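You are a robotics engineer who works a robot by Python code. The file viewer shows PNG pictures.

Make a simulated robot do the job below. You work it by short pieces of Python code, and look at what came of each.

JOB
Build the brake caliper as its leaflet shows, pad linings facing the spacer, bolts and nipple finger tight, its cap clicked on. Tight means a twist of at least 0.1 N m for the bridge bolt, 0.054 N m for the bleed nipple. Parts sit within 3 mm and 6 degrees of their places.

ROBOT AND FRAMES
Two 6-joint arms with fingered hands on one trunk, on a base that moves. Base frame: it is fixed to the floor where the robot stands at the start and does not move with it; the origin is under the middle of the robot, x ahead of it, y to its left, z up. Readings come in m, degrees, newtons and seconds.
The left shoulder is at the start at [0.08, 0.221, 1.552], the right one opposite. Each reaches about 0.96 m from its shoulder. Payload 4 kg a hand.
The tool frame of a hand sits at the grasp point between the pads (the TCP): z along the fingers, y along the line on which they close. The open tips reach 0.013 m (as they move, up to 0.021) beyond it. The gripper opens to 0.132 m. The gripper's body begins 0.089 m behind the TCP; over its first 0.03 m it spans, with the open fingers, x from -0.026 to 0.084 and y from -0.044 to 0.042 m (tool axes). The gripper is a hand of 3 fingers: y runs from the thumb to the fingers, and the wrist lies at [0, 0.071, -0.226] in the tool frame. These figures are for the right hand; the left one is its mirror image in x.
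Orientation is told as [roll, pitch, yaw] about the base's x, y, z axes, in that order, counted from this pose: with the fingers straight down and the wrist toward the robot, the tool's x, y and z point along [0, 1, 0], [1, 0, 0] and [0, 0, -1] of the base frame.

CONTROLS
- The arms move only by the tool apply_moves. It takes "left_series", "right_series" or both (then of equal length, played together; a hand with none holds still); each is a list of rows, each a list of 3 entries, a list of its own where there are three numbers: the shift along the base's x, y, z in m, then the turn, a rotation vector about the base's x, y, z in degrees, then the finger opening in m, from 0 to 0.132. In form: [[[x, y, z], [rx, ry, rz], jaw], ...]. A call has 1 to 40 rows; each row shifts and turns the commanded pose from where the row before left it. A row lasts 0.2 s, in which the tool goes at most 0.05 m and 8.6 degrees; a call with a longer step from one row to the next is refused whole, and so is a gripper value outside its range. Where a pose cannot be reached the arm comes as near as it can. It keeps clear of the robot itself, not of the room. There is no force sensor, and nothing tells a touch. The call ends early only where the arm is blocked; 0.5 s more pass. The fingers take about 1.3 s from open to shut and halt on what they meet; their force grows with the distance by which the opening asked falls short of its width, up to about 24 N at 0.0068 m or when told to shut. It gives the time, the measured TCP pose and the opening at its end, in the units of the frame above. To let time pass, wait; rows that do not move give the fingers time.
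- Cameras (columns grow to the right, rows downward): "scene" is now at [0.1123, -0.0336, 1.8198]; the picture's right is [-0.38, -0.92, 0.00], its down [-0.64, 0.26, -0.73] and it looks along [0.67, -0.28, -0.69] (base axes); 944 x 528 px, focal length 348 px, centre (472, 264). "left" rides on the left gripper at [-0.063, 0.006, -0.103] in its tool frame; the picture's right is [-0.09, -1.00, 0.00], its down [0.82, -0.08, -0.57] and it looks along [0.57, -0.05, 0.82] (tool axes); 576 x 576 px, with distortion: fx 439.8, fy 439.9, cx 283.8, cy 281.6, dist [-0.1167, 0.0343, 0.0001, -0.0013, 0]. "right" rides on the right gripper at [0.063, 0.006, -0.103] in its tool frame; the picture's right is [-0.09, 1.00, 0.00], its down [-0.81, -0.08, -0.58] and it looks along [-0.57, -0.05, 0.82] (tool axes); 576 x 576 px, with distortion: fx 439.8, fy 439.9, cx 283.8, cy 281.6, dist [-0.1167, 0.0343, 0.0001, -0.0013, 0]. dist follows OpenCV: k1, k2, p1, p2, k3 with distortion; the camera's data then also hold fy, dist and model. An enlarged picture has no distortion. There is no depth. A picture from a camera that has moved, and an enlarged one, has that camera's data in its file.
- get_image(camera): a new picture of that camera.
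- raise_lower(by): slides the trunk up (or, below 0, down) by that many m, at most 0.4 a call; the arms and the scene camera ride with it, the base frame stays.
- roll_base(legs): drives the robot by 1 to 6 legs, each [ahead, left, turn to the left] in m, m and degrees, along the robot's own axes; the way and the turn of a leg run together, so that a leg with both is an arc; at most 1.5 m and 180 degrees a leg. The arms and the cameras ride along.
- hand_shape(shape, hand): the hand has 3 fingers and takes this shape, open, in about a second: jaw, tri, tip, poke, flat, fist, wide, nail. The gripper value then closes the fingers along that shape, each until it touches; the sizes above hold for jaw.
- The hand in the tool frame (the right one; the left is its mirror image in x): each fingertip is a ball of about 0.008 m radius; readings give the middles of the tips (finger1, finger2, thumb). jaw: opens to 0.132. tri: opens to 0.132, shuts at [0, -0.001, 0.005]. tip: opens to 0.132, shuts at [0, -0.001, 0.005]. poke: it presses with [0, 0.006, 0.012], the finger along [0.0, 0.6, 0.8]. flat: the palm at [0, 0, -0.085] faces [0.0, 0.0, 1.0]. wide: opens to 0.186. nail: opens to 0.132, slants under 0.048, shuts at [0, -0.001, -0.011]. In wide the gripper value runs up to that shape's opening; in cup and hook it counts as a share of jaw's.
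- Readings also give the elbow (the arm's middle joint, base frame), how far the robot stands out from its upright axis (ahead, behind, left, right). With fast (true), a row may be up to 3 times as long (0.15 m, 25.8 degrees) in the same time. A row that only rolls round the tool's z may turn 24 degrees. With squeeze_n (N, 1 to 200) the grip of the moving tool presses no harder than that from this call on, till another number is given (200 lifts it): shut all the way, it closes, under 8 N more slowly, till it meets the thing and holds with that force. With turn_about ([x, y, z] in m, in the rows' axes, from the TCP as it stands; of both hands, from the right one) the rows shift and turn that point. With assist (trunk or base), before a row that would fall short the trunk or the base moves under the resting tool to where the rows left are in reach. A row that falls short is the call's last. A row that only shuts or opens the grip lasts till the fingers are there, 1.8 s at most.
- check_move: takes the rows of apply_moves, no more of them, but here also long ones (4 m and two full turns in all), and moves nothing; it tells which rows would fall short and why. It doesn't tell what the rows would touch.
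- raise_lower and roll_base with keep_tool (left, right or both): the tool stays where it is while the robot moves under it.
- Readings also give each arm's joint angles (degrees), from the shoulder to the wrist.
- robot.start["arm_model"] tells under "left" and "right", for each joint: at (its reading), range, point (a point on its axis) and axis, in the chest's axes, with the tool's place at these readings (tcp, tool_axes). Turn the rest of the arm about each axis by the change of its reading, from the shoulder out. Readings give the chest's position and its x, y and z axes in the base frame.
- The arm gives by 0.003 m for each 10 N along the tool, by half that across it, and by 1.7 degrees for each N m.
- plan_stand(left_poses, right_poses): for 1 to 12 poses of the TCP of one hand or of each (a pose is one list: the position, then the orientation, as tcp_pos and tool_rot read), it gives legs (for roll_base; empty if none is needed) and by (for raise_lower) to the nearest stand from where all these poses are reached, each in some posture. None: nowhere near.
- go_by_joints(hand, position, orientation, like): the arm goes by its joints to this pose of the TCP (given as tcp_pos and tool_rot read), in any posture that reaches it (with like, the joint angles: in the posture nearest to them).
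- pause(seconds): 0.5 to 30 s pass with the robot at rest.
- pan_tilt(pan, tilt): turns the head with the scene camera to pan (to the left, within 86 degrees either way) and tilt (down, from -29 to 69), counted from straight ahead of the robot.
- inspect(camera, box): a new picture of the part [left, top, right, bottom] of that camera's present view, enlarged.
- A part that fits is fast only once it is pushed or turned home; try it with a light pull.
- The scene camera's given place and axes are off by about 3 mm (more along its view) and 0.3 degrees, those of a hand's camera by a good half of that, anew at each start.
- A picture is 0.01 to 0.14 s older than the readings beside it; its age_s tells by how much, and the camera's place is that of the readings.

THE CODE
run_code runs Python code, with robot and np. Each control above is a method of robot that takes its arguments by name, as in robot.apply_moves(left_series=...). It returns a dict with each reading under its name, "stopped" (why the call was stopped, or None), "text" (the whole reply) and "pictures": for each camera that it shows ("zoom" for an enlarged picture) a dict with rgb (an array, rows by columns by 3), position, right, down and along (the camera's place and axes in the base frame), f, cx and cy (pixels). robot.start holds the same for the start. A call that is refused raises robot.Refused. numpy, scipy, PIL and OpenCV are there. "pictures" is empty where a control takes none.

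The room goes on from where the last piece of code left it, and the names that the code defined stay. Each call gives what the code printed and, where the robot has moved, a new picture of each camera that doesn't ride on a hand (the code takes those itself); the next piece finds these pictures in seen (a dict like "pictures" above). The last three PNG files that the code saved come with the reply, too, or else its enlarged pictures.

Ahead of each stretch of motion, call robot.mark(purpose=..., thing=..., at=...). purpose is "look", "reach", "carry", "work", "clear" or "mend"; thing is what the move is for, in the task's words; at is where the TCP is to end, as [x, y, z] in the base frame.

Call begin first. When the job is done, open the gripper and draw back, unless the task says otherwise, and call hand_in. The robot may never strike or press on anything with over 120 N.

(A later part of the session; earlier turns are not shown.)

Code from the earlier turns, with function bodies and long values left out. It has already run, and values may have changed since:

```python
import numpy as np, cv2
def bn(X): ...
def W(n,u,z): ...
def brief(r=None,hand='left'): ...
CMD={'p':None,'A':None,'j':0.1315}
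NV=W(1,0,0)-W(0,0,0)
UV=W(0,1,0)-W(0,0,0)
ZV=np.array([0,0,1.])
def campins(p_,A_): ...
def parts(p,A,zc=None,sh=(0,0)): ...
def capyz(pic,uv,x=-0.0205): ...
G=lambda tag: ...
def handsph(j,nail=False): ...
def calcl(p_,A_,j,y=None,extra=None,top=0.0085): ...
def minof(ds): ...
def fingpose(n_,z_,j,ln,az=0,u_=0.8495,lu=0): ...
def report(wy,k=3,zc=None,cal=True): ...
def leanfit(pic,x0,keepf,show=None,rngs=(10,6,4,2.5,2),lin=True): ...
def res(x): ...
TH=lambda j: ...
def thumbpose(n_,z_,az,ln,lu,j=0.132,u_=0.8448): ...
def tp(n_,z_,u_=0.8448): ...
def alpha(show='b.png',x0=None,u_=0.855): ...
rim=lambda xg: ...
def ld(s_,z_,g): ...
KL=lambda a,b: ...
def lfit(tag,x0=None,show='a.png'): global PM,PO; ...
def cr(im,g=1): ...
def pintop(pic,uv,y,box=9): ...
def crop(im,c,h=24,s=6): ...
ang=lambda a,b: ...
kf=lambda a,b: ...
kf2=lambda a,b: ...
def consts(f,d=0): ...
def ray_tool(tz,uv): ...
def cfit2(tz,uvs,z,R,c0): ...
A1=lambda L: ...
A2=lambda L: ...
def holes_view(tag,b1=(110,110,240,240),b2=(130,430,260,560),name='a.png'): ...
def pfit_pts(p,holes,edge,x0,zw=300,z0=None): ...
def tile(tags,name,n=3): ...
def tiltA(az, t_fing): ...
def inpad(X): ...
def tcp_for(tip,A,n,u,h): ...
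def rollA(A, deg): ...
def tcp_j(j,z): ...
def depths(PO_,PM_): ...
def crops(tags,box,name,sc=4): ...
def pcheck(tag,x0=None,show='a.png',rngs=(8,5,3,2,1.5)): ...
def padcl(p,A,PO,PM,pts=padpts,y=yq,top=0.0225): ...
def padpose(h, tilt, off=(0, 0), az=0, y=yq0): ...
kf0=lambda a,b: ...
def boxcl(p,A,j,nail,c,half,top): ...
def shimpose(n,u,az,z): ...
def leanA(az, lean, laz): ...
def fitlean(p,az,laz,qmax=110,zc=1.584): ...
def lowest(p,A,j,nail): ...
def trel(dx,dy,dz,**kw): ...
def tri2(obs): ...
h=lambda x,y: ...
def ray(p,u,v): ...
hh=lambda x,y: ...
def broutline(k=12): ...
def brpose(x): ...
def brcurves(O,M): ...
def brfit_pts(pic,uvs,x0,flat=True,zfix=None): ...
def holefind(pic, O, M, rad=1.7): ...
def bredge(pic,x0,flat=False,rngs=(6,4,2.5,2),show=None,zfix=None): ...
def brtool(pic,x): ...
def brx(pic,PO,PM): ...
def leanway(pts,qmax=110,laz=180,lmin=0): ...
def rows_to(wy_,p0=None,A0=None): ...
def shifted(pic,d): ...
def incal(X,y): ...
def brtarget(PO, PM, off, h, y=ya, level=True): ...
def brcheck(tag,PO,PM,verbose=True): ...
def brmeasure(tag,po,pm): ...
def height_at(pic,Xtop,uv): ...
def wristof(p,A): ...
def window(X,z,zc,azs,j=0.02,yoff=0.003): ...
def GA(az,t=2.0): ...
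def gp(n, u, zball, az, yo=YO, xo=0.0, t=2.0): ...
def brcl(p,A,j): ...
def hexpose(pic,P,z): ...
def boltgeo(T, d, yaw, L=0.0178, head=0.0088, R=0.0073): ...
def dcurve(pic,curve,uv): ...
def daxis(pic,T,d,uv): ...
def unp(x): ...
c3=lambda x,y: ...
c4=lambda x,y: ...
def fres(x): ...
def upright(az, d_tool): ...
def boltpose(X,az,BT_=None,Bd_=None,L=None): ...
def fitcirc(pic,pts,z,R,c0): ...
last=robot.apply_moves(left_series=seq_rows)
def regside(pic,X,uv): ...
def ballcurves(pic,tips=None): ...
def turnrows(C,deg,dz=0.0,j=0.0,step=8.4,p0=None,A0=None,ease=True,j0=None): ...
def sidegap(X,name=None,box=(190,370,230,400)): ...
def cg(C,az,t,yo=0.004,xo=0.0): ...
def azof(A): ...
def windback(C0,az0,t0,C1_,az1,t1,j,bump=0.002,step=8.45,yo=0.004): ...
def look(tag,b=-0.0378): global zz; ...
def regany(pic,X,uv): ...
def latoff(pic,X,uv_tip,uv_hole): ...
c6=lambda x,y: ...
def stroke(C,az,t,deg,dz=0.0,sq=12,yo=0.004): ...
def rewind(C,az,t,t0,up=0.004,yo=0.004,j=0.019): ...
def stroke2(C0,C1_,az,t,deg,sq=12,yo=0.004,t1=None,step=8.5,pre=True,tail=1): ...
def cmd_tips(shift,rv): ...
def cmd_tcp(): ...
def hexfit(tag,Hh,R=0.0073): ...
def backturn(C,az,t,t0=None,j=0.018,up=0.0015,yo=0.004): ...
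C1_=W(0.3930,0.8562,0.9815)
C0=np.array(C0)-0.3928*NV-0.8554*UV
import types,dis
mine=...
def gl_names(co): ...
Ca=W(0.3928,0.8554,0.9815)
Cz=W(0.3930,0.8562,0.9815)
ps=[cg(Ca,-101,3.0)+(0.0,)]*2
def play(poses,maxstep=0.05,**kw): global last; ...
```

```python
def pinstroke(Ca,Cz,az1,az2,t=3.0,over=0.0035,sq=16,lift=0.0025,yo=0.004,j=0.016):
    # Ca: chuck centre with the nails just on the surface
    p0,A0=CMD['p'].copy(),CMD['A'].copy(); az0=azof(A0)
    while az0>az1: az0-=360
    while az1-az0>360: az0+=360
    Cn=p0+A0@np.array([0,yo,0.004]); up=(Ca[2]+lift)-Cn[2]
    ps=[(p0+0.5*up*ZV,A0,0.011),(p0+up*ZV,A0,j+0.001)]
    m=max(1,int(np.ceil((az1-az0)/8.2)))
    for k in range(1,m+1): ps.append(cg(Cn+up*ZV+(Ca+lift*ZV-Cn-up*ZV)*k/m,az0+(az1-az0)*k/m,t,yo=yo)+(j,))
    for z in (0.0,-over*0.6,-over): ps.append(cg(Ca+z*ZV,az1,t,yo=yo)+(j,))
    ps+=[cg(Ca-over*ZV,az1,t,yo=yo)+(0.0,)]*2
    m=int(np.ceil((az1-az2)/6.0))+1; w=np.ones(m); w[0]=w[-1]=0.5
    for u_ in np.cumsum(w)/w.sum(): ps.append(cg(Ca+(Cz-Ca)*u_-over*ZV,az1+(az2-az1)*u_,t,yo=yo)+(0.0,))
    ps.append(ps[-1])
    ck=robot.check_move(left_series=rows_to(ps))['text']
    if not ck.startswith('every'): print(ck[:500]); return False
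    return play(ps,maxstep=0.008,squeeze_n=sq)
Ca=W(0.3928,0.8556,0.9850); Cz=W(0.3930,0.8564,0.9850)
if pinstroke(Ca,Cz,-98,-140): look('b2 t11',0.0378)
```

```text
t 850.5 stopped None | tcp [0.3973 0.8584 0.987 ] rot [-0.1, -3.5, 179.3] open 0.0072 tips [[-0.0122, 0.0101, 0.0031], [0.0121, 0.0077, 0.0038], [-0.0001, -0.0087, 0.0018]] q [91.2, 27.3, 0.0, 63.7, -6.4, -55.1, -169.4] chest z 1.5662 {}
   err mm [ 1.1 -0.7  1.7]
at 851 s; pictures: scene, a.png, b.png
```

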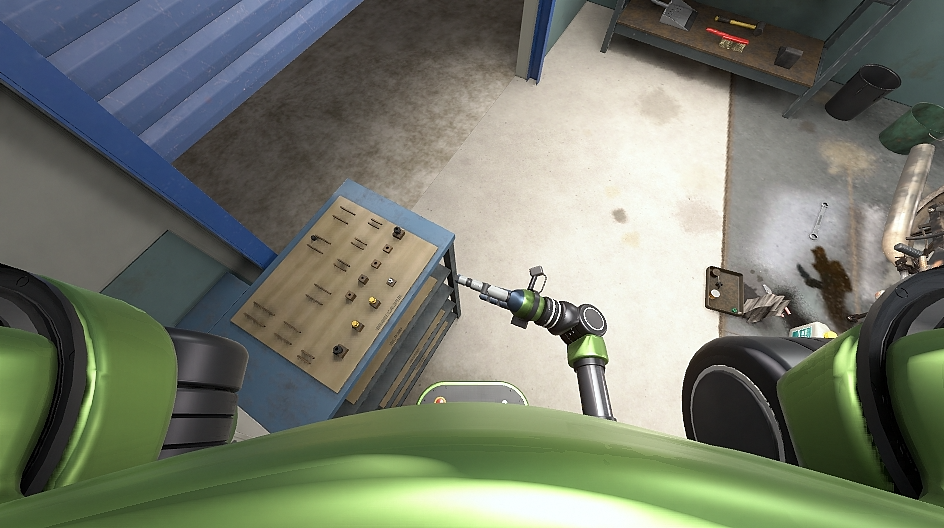

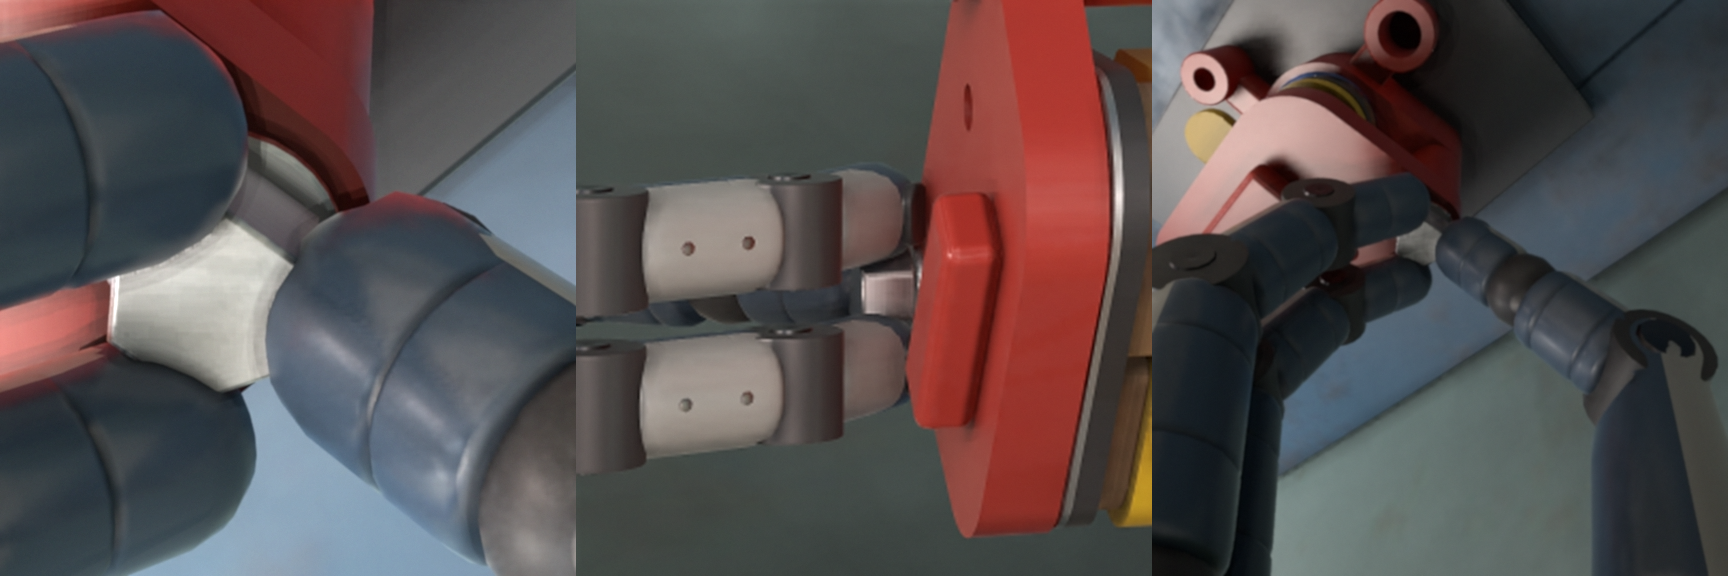

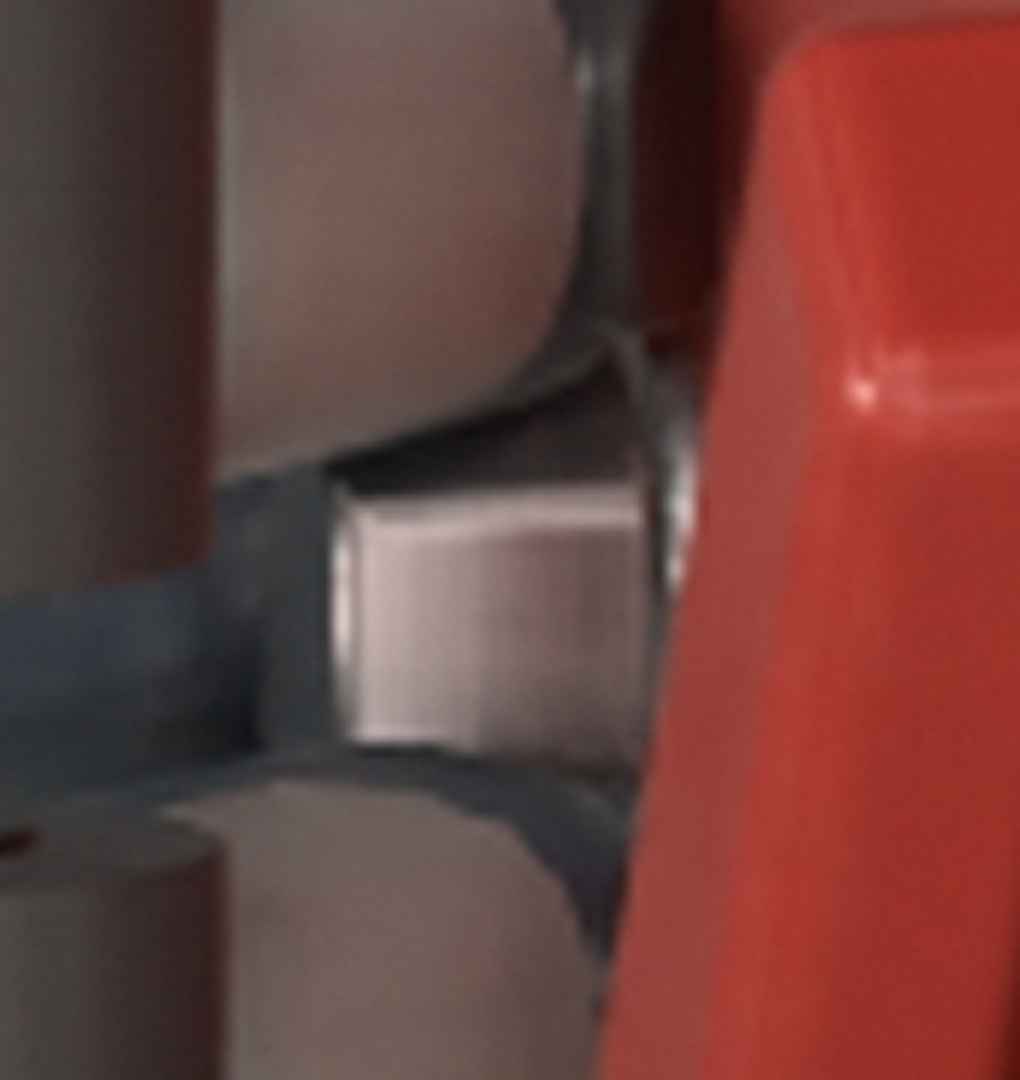

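```python
if pinstroke(Ca,Cz,-97,-126): look('b2 t12',0.0378)
```

```text
t 855.2 stopped None | tcp [0.3942 0.8594 0.9873] rot [-0.4, -3.8, -166.7] open 0.0065 tips [[-0.012, 0.0089, 0.0041], [0.0121, 0.0077, 0.0038], [-0.0002, -0.0083, 0.0016]] q [89.9, 28.3, 0.0, 62.2, -16.7, -57.9, -151.6] chest z 1.5662 {}
   err mm [-1.3 -0.4  2. ]
at 855 s; pictures: scene, a.png, b.png
```

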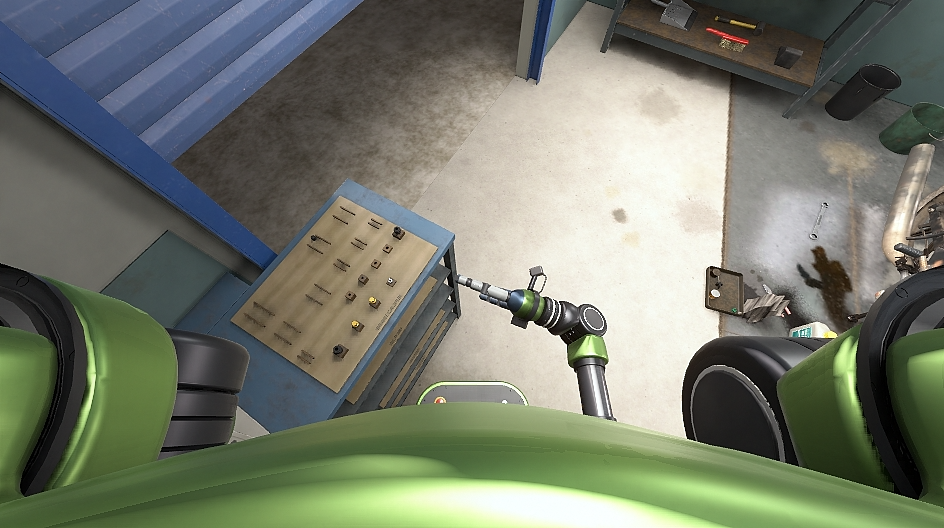

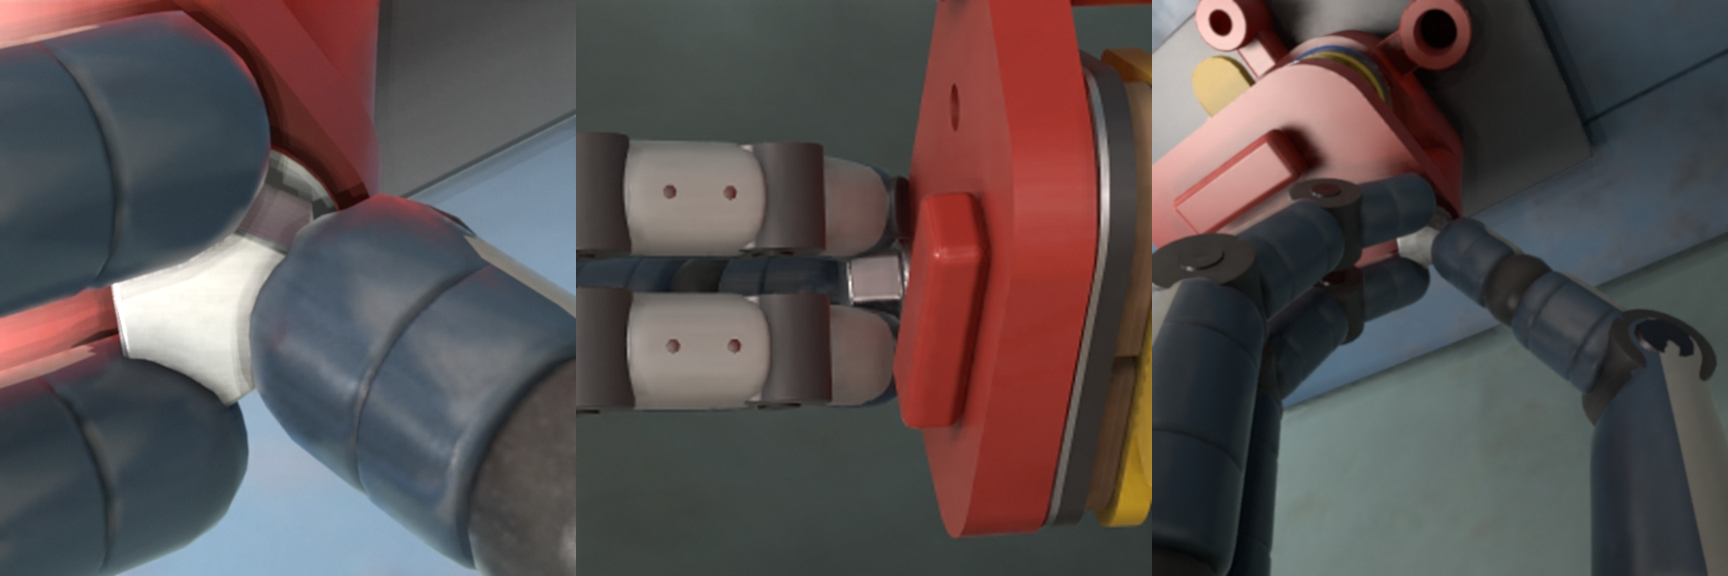

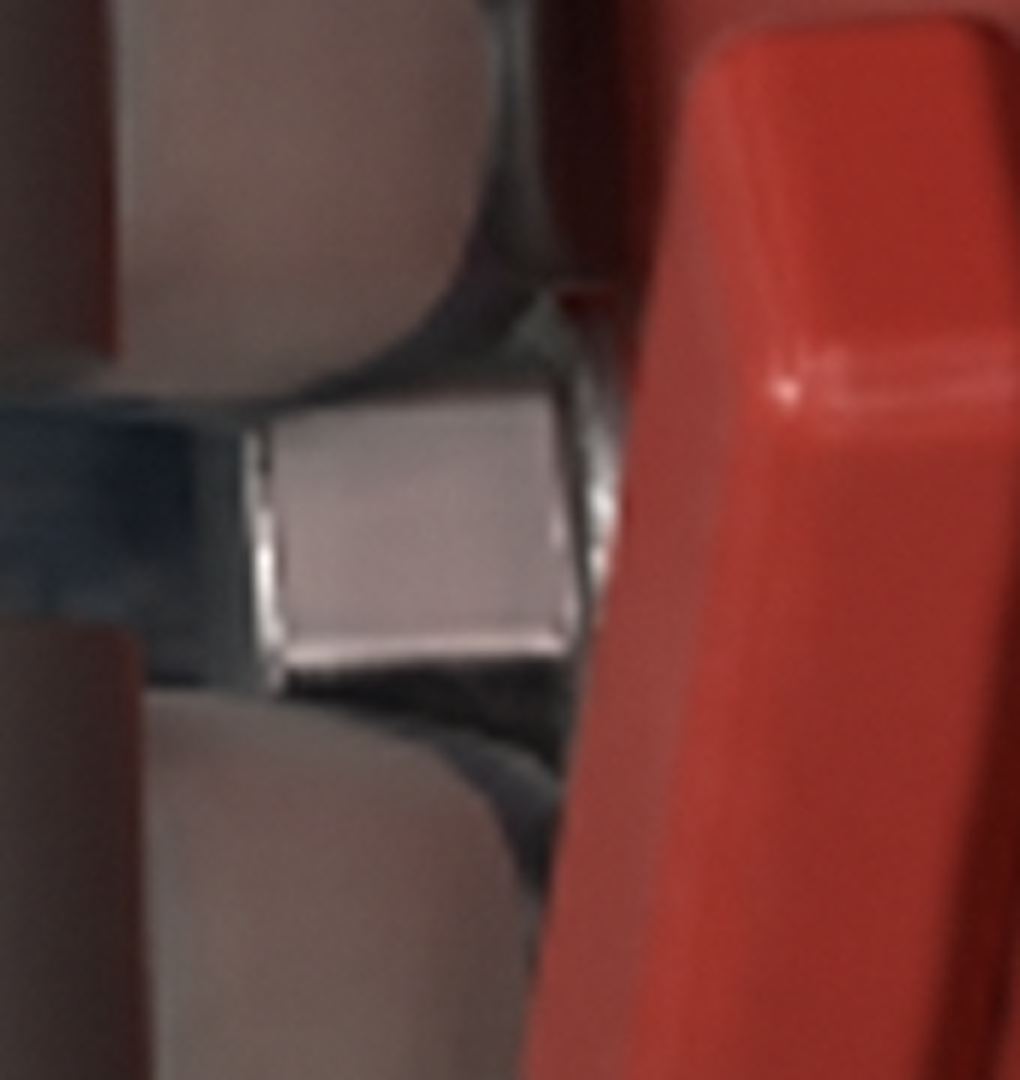

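```python
Cn=CMD['p']+CMD['A']@np.array([0,0.004,0.004])
play([cg(Cn,az,3.0)+(0.0,) for az in (-129,-134,-138,-140.5,-140.5)],maxstep=0.004); look('b2 t13',0.0378)
```

```text
t 856.7 stopped None | tcp [0.3953 0.8594 0.9877] rot [-0.4, -3.7, 178.9] open 0.0053 tips [[-0.012, 0.0089, 0.0041], [0.0114, 0.0069, 0.0042], [-0.0004, -0.0066, 0.0012]] q [91.2, 27.4, 0.0, 63.7, -6.3, -55.3, -170.0] chest z 1.5662 {}
   err mm [-0.9  0.3  2.4]
at 857 s; pictures: scene, a.png, b.png
```

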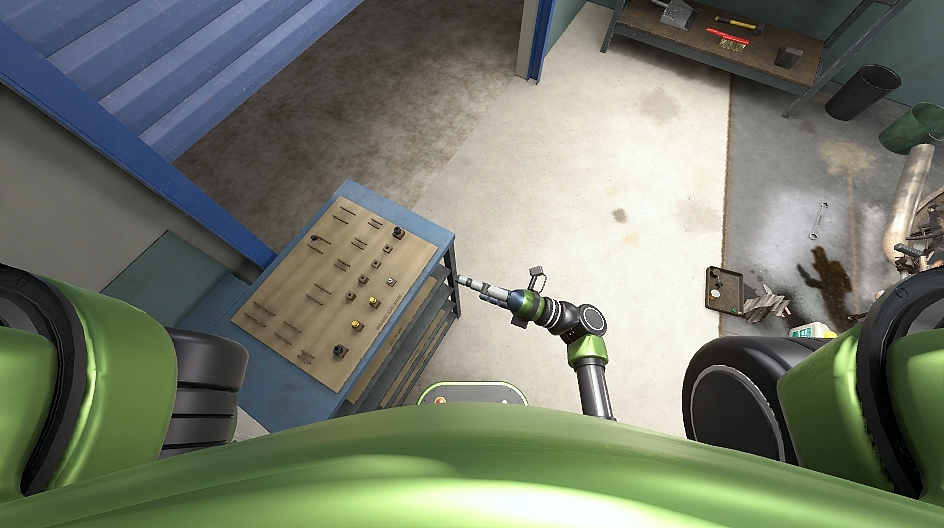

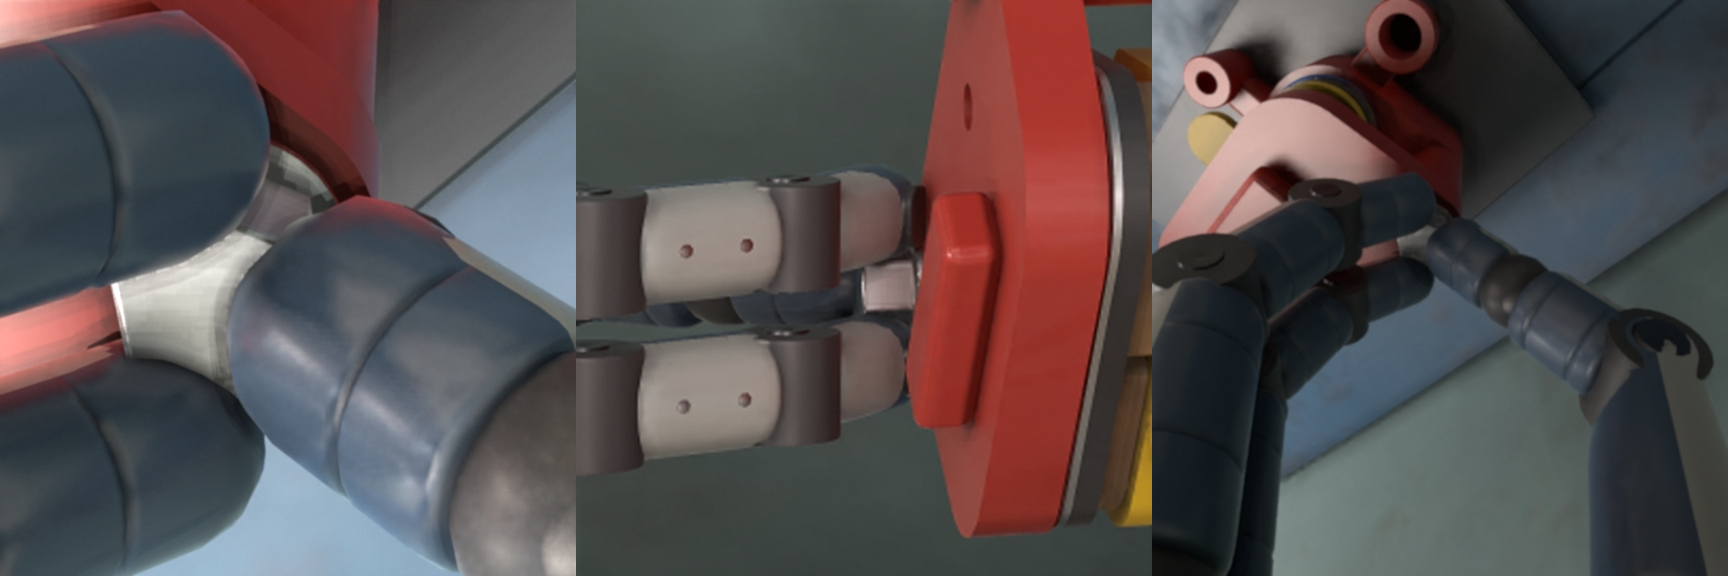

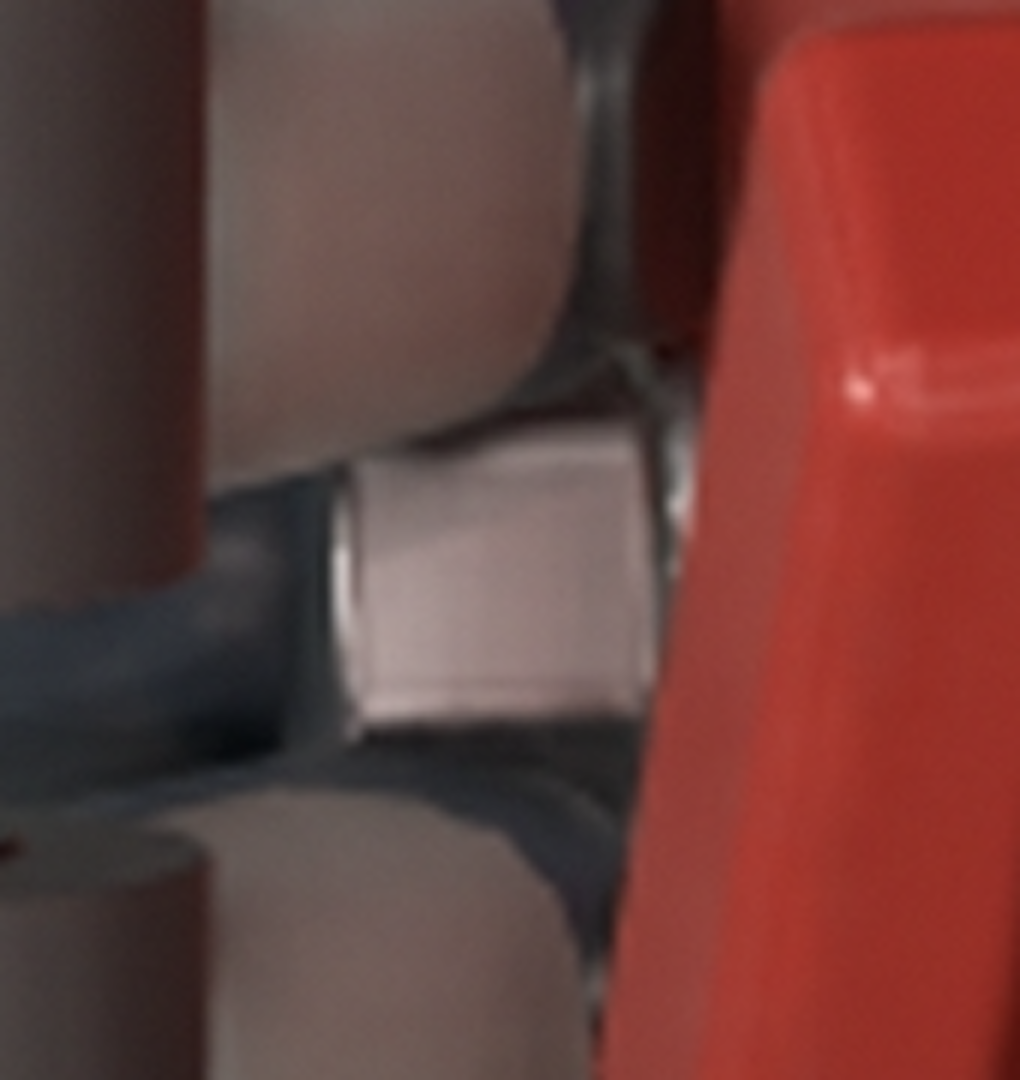

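```python
Ca=W(0.3928,0.8556,0.9840); Cz=W(0.3930,0.8562,0.9840)
if pinstroke(Ca,Cz,-90,-112,t=8.5,lift=0.0045,over=0.003): look('b2 t14',0.0378)
```

```text
Traceback (most recent call last):
  File "code542", line 2, in <module>
    if pinstroke(Ca,Cz,-90,-112,t=8.5,lift=0.0045,over=0.003): look('b2 t14',0.0378)
       ~~~~~~~~~^^^^^^^^^^^^^^^^^^^^^^^^^^^^^^^^^^^^^^^^^^^^^
  File "code539", line 17, in pinstroke
    return play(ps,maxstep=0.008,squeeze_n=sq)
  File "code538", line 8, in play
    last=robot.apply_moves(left_series=rows,**kw)
Refused: row 3 steps farther than a row can; nothing moved
at 857 s; pictures: scene
```

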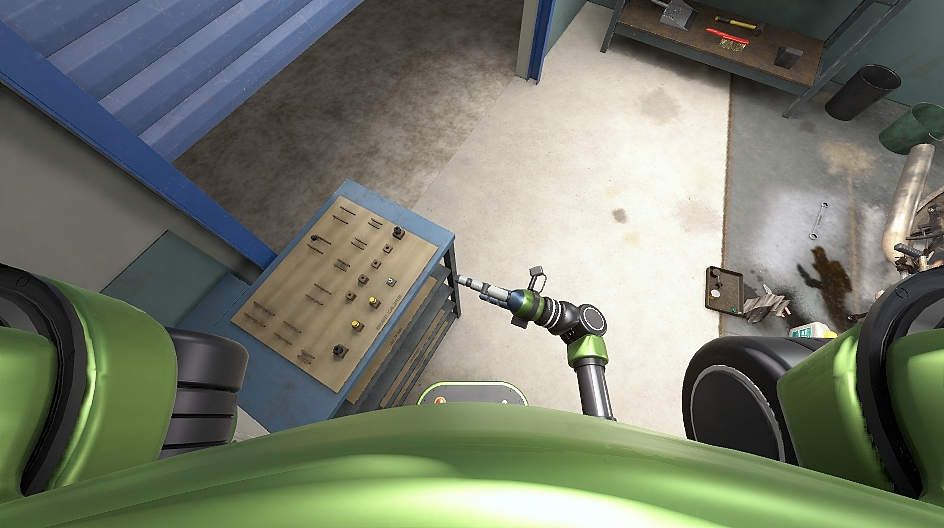

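```python
def tiltof(A): return float(np.degrees(np.arcsin(A[2,1])))
def pinstroke(Ca,Cz,az1,az2,t=3.0,over=0.0035,sq=16,lift=0.0025,yo=0.004,j=0.016):
    p0,A0=CMD['p'].copy(),CMD['A'].copy(); az0=azof(A0); t0=tiltof(A0)
    while az0>az1: az0-=360
    while az1-az0>360: az0+=360
    Cn=p0+A0@np.array([0,yo,0.004]); up=(Ca[2]+lift)-Cn[2]
    ps=[(p0+0.5*up*ZV,A0,0.011),(p0+up*ZV,A0,j+0.001)]
    m=max(1,int(np.ceil(np.hypot(az1-az0,t-t0)/8.2)))
    for k in range(1,m+1): ps.append(cg(Cn+up*ZV+(Ca+lift*ZV-Cn-up*ZV)*k/m,az0+(az1-az0)*k/m,t0+(t-t0)*k/m,yo=yo)+(j,))
    for z in (0.0,-over*0.6,-over): ps.append(cg(Ca+z*ZV,az1,t,yo=yo)+(j,))
    ps+=[cg(Ca-over*ZV,az1,t,yo=yo)+(0.0,)]*2
    m=int(np.ceil((az1-az2)/6.0))+1; w=np.ones(m); w[0]=w[-1]=0.5
    for u_ in np.cumsum(w)/w.sum(): ps.append(cg(Ca+(Cz-Ca)*u_-over*ZV,az1+(az2-az1)*u_,t,yo=yo)+(0.0,))
    ps.append(ps[-1])
    ck=robot.check_move(left_series=rows_to(ps))['text']
    if not ck.startswith('every'): print(ck[:500]); return False
    return play(ps,maxstep=0.008,squeeze_n=sq)
print(tiltof(CMD['A']))
if pinstroke(Ca,Cz,-90,-112,t=8.5,lift=0.0045,over=0.003): look('b2 t14',0.0378)
```

```text
3.0000000000000004
t 861.6 stopped None | tcp [0.3961 0.8599 0.9887] rot [-0.1, -9.2, -152.8] open 0.0046 tips [[-0.0119, 0.0106, 0.0047], [0.0125, 0.0005, 0.0026], [0.0002, -0.01, 0.002]] q [90.3, 33.3, 0.0, 54.7, -20.2, -64.1, -137.6] chest z 1.5663 {}
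   err mm [ 1.4 -0.6  4.3]
at 862 s; pictures: scene, a.png, b.png
```

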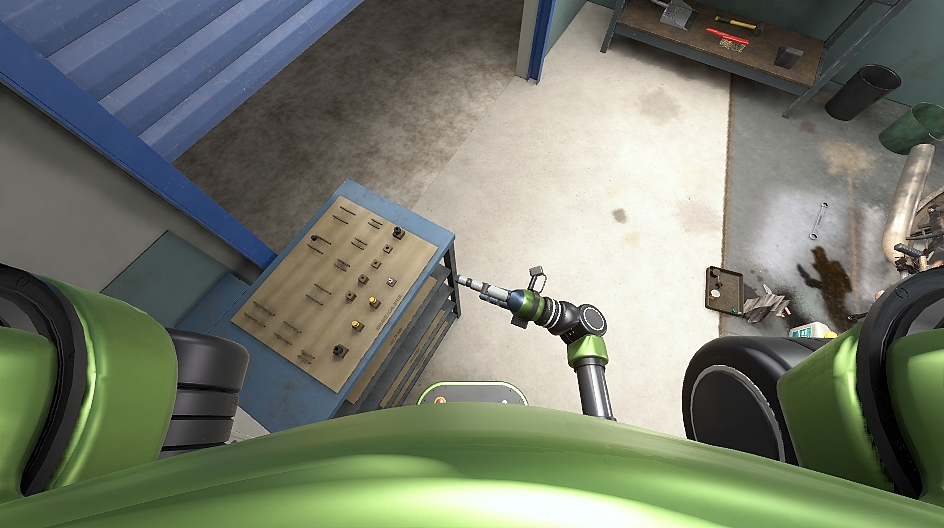

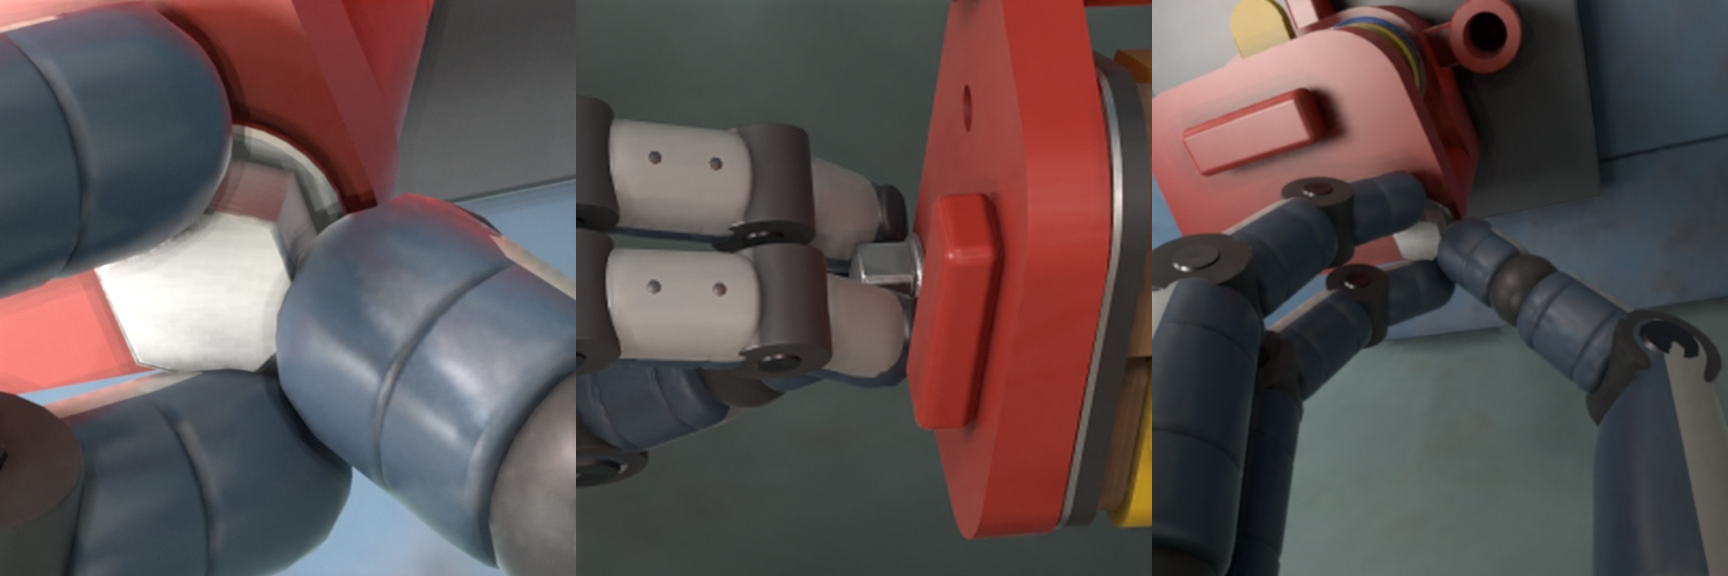

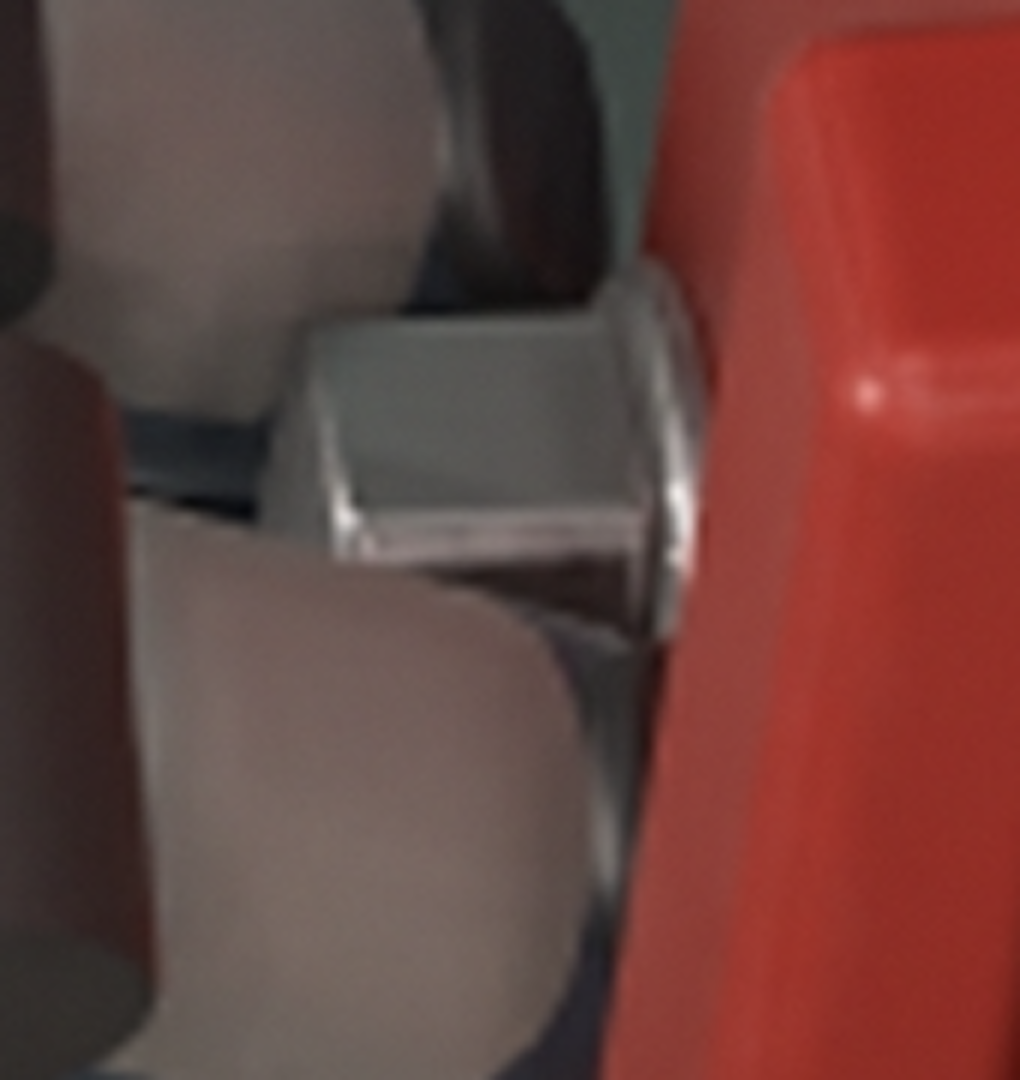

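```python
Cn=CMD['p']+CMD['A']@np.array([0,0.004,0.004])
play([cg(Cn,az,8.5)+(0.0,) for az in (-115,-120,-125,-130,-135,-138,-138)],maxstep=0.004); look('b2 t15',0.0378)
```

```text
t 863.2 stopped None | tcp [0.3974 0.86   0.9872] rot [-0.6, -8.9, -178.6] open 0.0037 tips [[-0.0125, 0.0087, 0.0048], [0.0121, -0.0021, 0.0007], [-0.0005, -0.007, 0.0014]] q [91.3, 31.9, 0.0, 56.9, -6.9, -58.4, -167.5] chest z 1.5663 {}
   err mm [1.1 0.7 2.8]
at 863 s; pictures: scene, a.png, b.png
```

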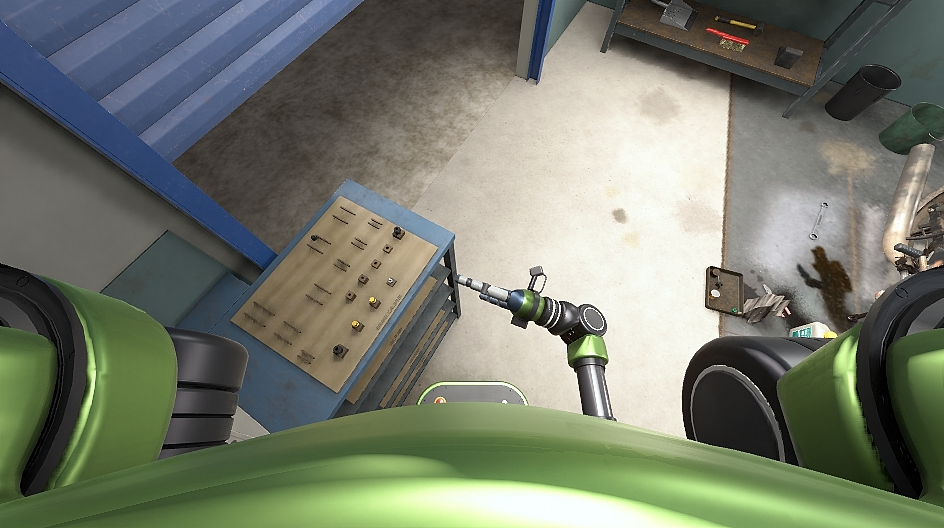

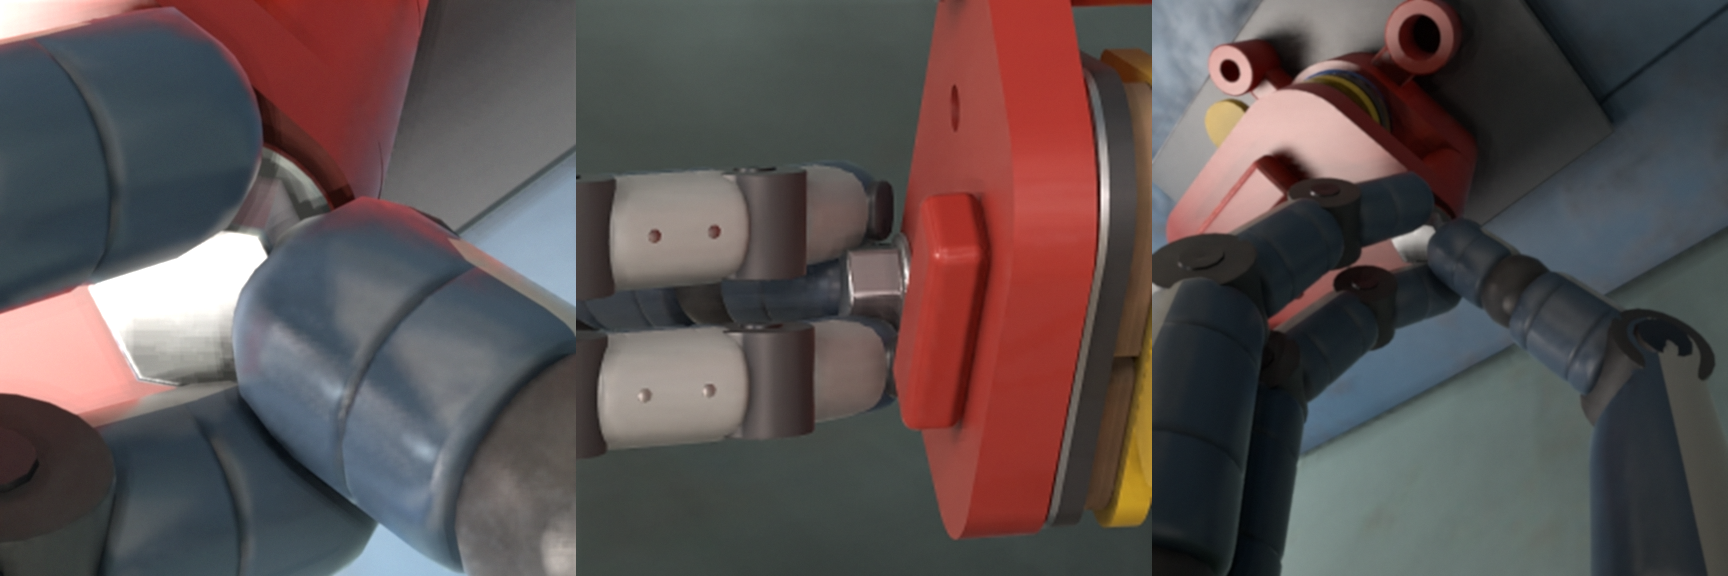

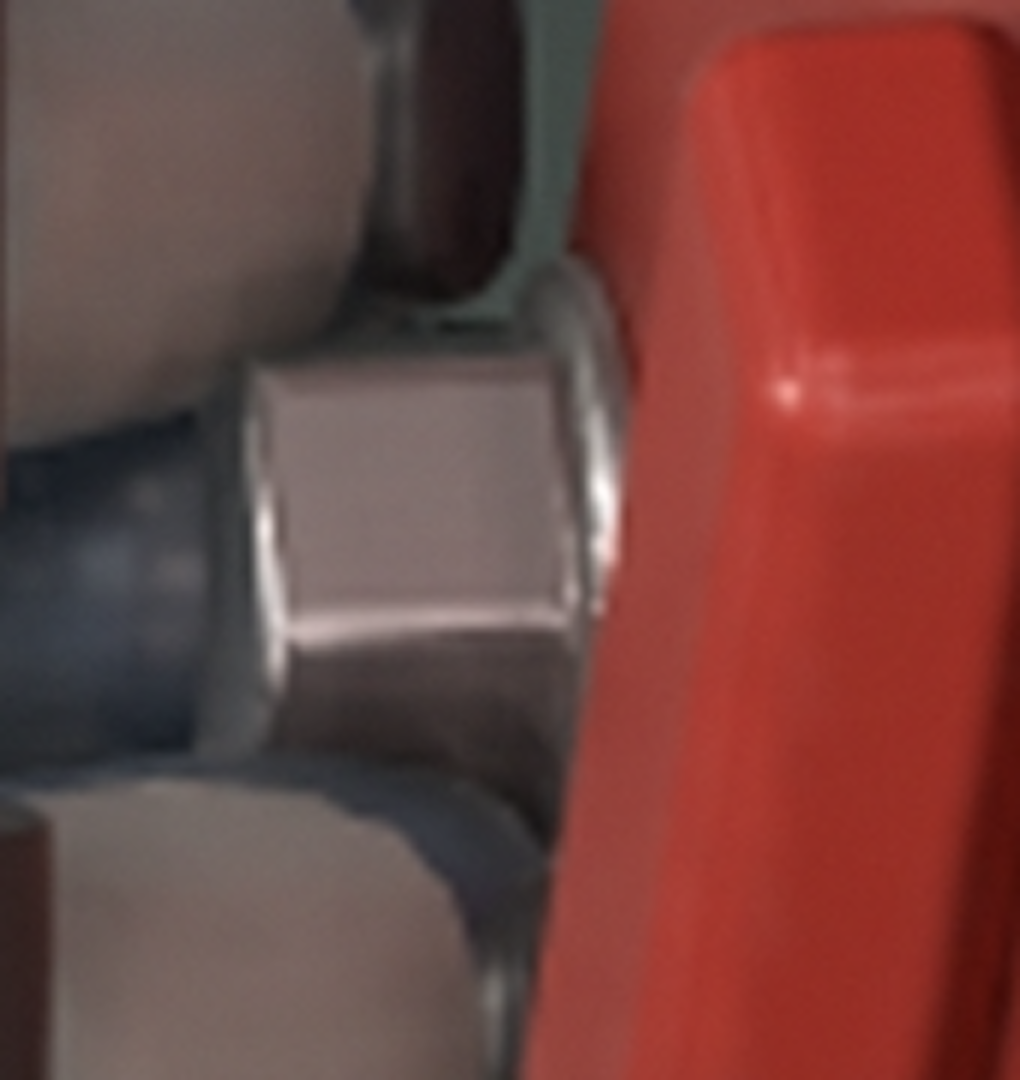

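```python
Ca=W(0.3932,0.8558,0.9845); Cz=W(0.3932,0.8562,0.9845)
p0,A0=CMD['p'].copy(),CMD['A'].copy(); Cn=p0+A0@np.array([0,0.004,0.004]); up=Ca[2]+0.004-Cn[2]
ps=[(p0+0.5*up*ZV,A0,0.011),(p0+up*ZV,A0,0.017)]
for k in range(1,5): ps.append(cg(Ca+0.004*ZV,-138+30*k/4,8.5-2.5*k/4)+(0.016,))
ps+=[cg(Ca+0.001*ZV,-108,6.0)+(0.016,)]*2
play(ps,maxstep=0.008); look('b2 r15',0.0378)
```

```text
t 865.0 stopped None | tcp [0.3937 0.8603 0.9894] rot [-0.4, -6.7, -149.0] open 0.0155 tips [[-0.0113, 0.016, 0.0057], [0.0126, 0.0159, 0.0052], [-0.0002, -0.0171, 0.0036]] q [89.4, 31.5, 0.0, 57.8, -24.1, -65.5, -132.4] chest z 1.5644 {}
   err mm [-0.8  0.4  0.3]
at 865 s; pictures: scene, a.png, b.png
```

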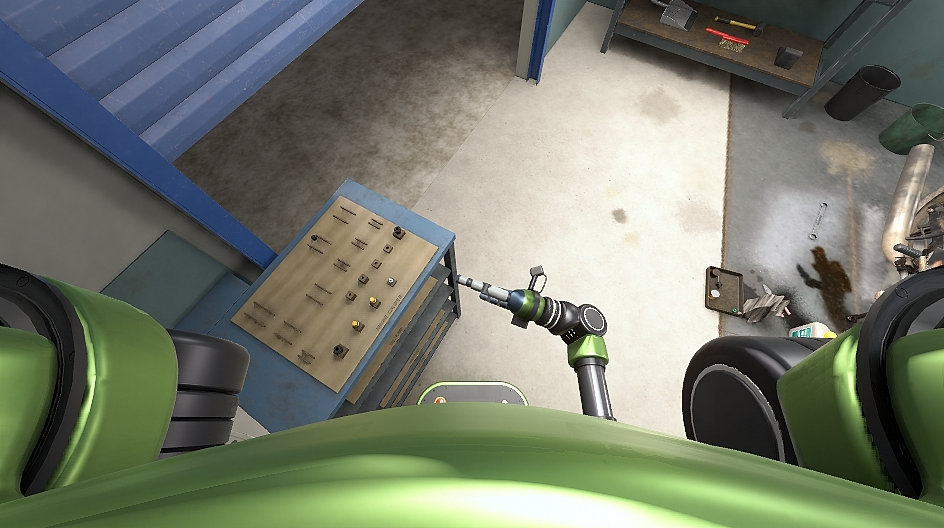

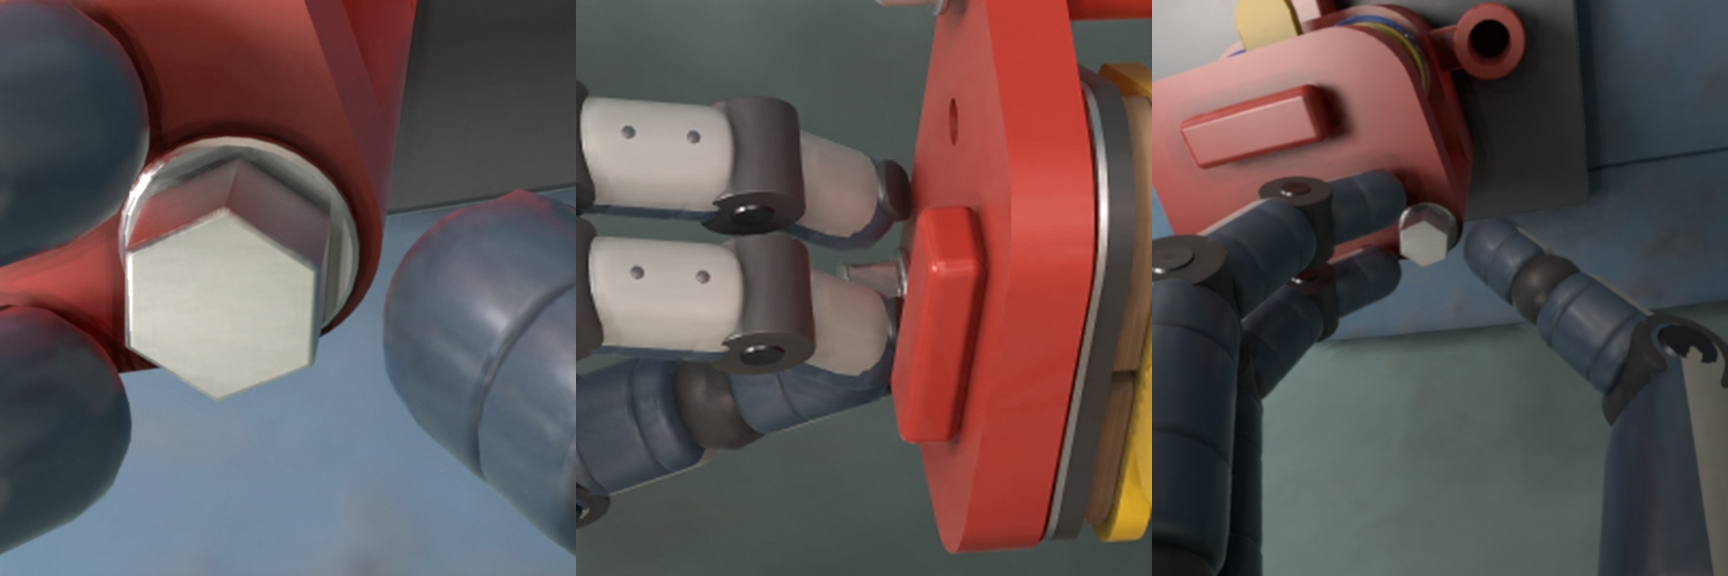

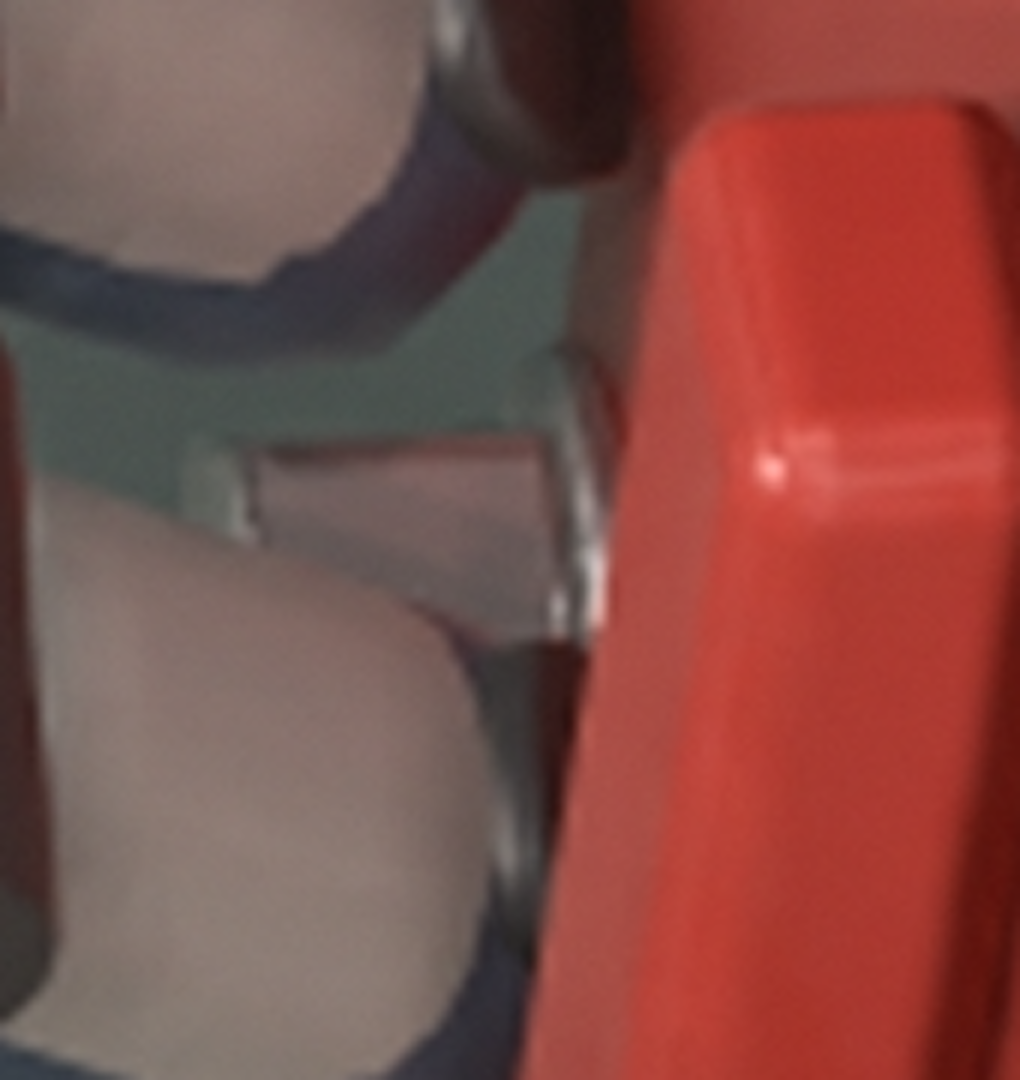

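```python
c,a=hexfit('b2 r15 z',[(225,207),(316,262),(312,363),(217,401),(126,346),(127,252)]); print(c,a,'aligned az',(a+30)%60-120)
Ca=W(0.3932,0.8556,0.9845); over=0.003
ps=[cg(Ca-z*ZV,-107,6.0)+(0.016,) for z in (0.0012,over)]+[cg(Ca-over*ZV,-107,6.0)+(0.0,)]*2
ps+=[cg(Ca+0.0006*UV*k/7-over*ZV,az,6.0)+(0.0,) for k,az in enumerate((-110,-115,-120,-125,-130,-135,-139,-139))]
play(ps,maxstep=0.008,squeeze_n=16); look('b2 t16',0.0378)
```

```text
[0.392  0.8554 0.9891] -14.88109495852004 aligned az -104.88109495852004
t 868.4 stopped None | tcp [0.3973 0.8576 0.988 ] rot [-0.6, -6.6, -179.8] open 0.0051 tips [[-0.0116, 0.0129, 0.0048], [0.0122, 0.0035, 0.0037], [-0.0005, -0.0094, 0.0029]] q [91.1, 30.0, 0.0, 60.0, -6.9, -57.2, -168.4] chest z 1.5646 {}
   err mm [ 0.8 -1.4  2.9]
at 868 s; pictures: scene, a.png, b.png
```

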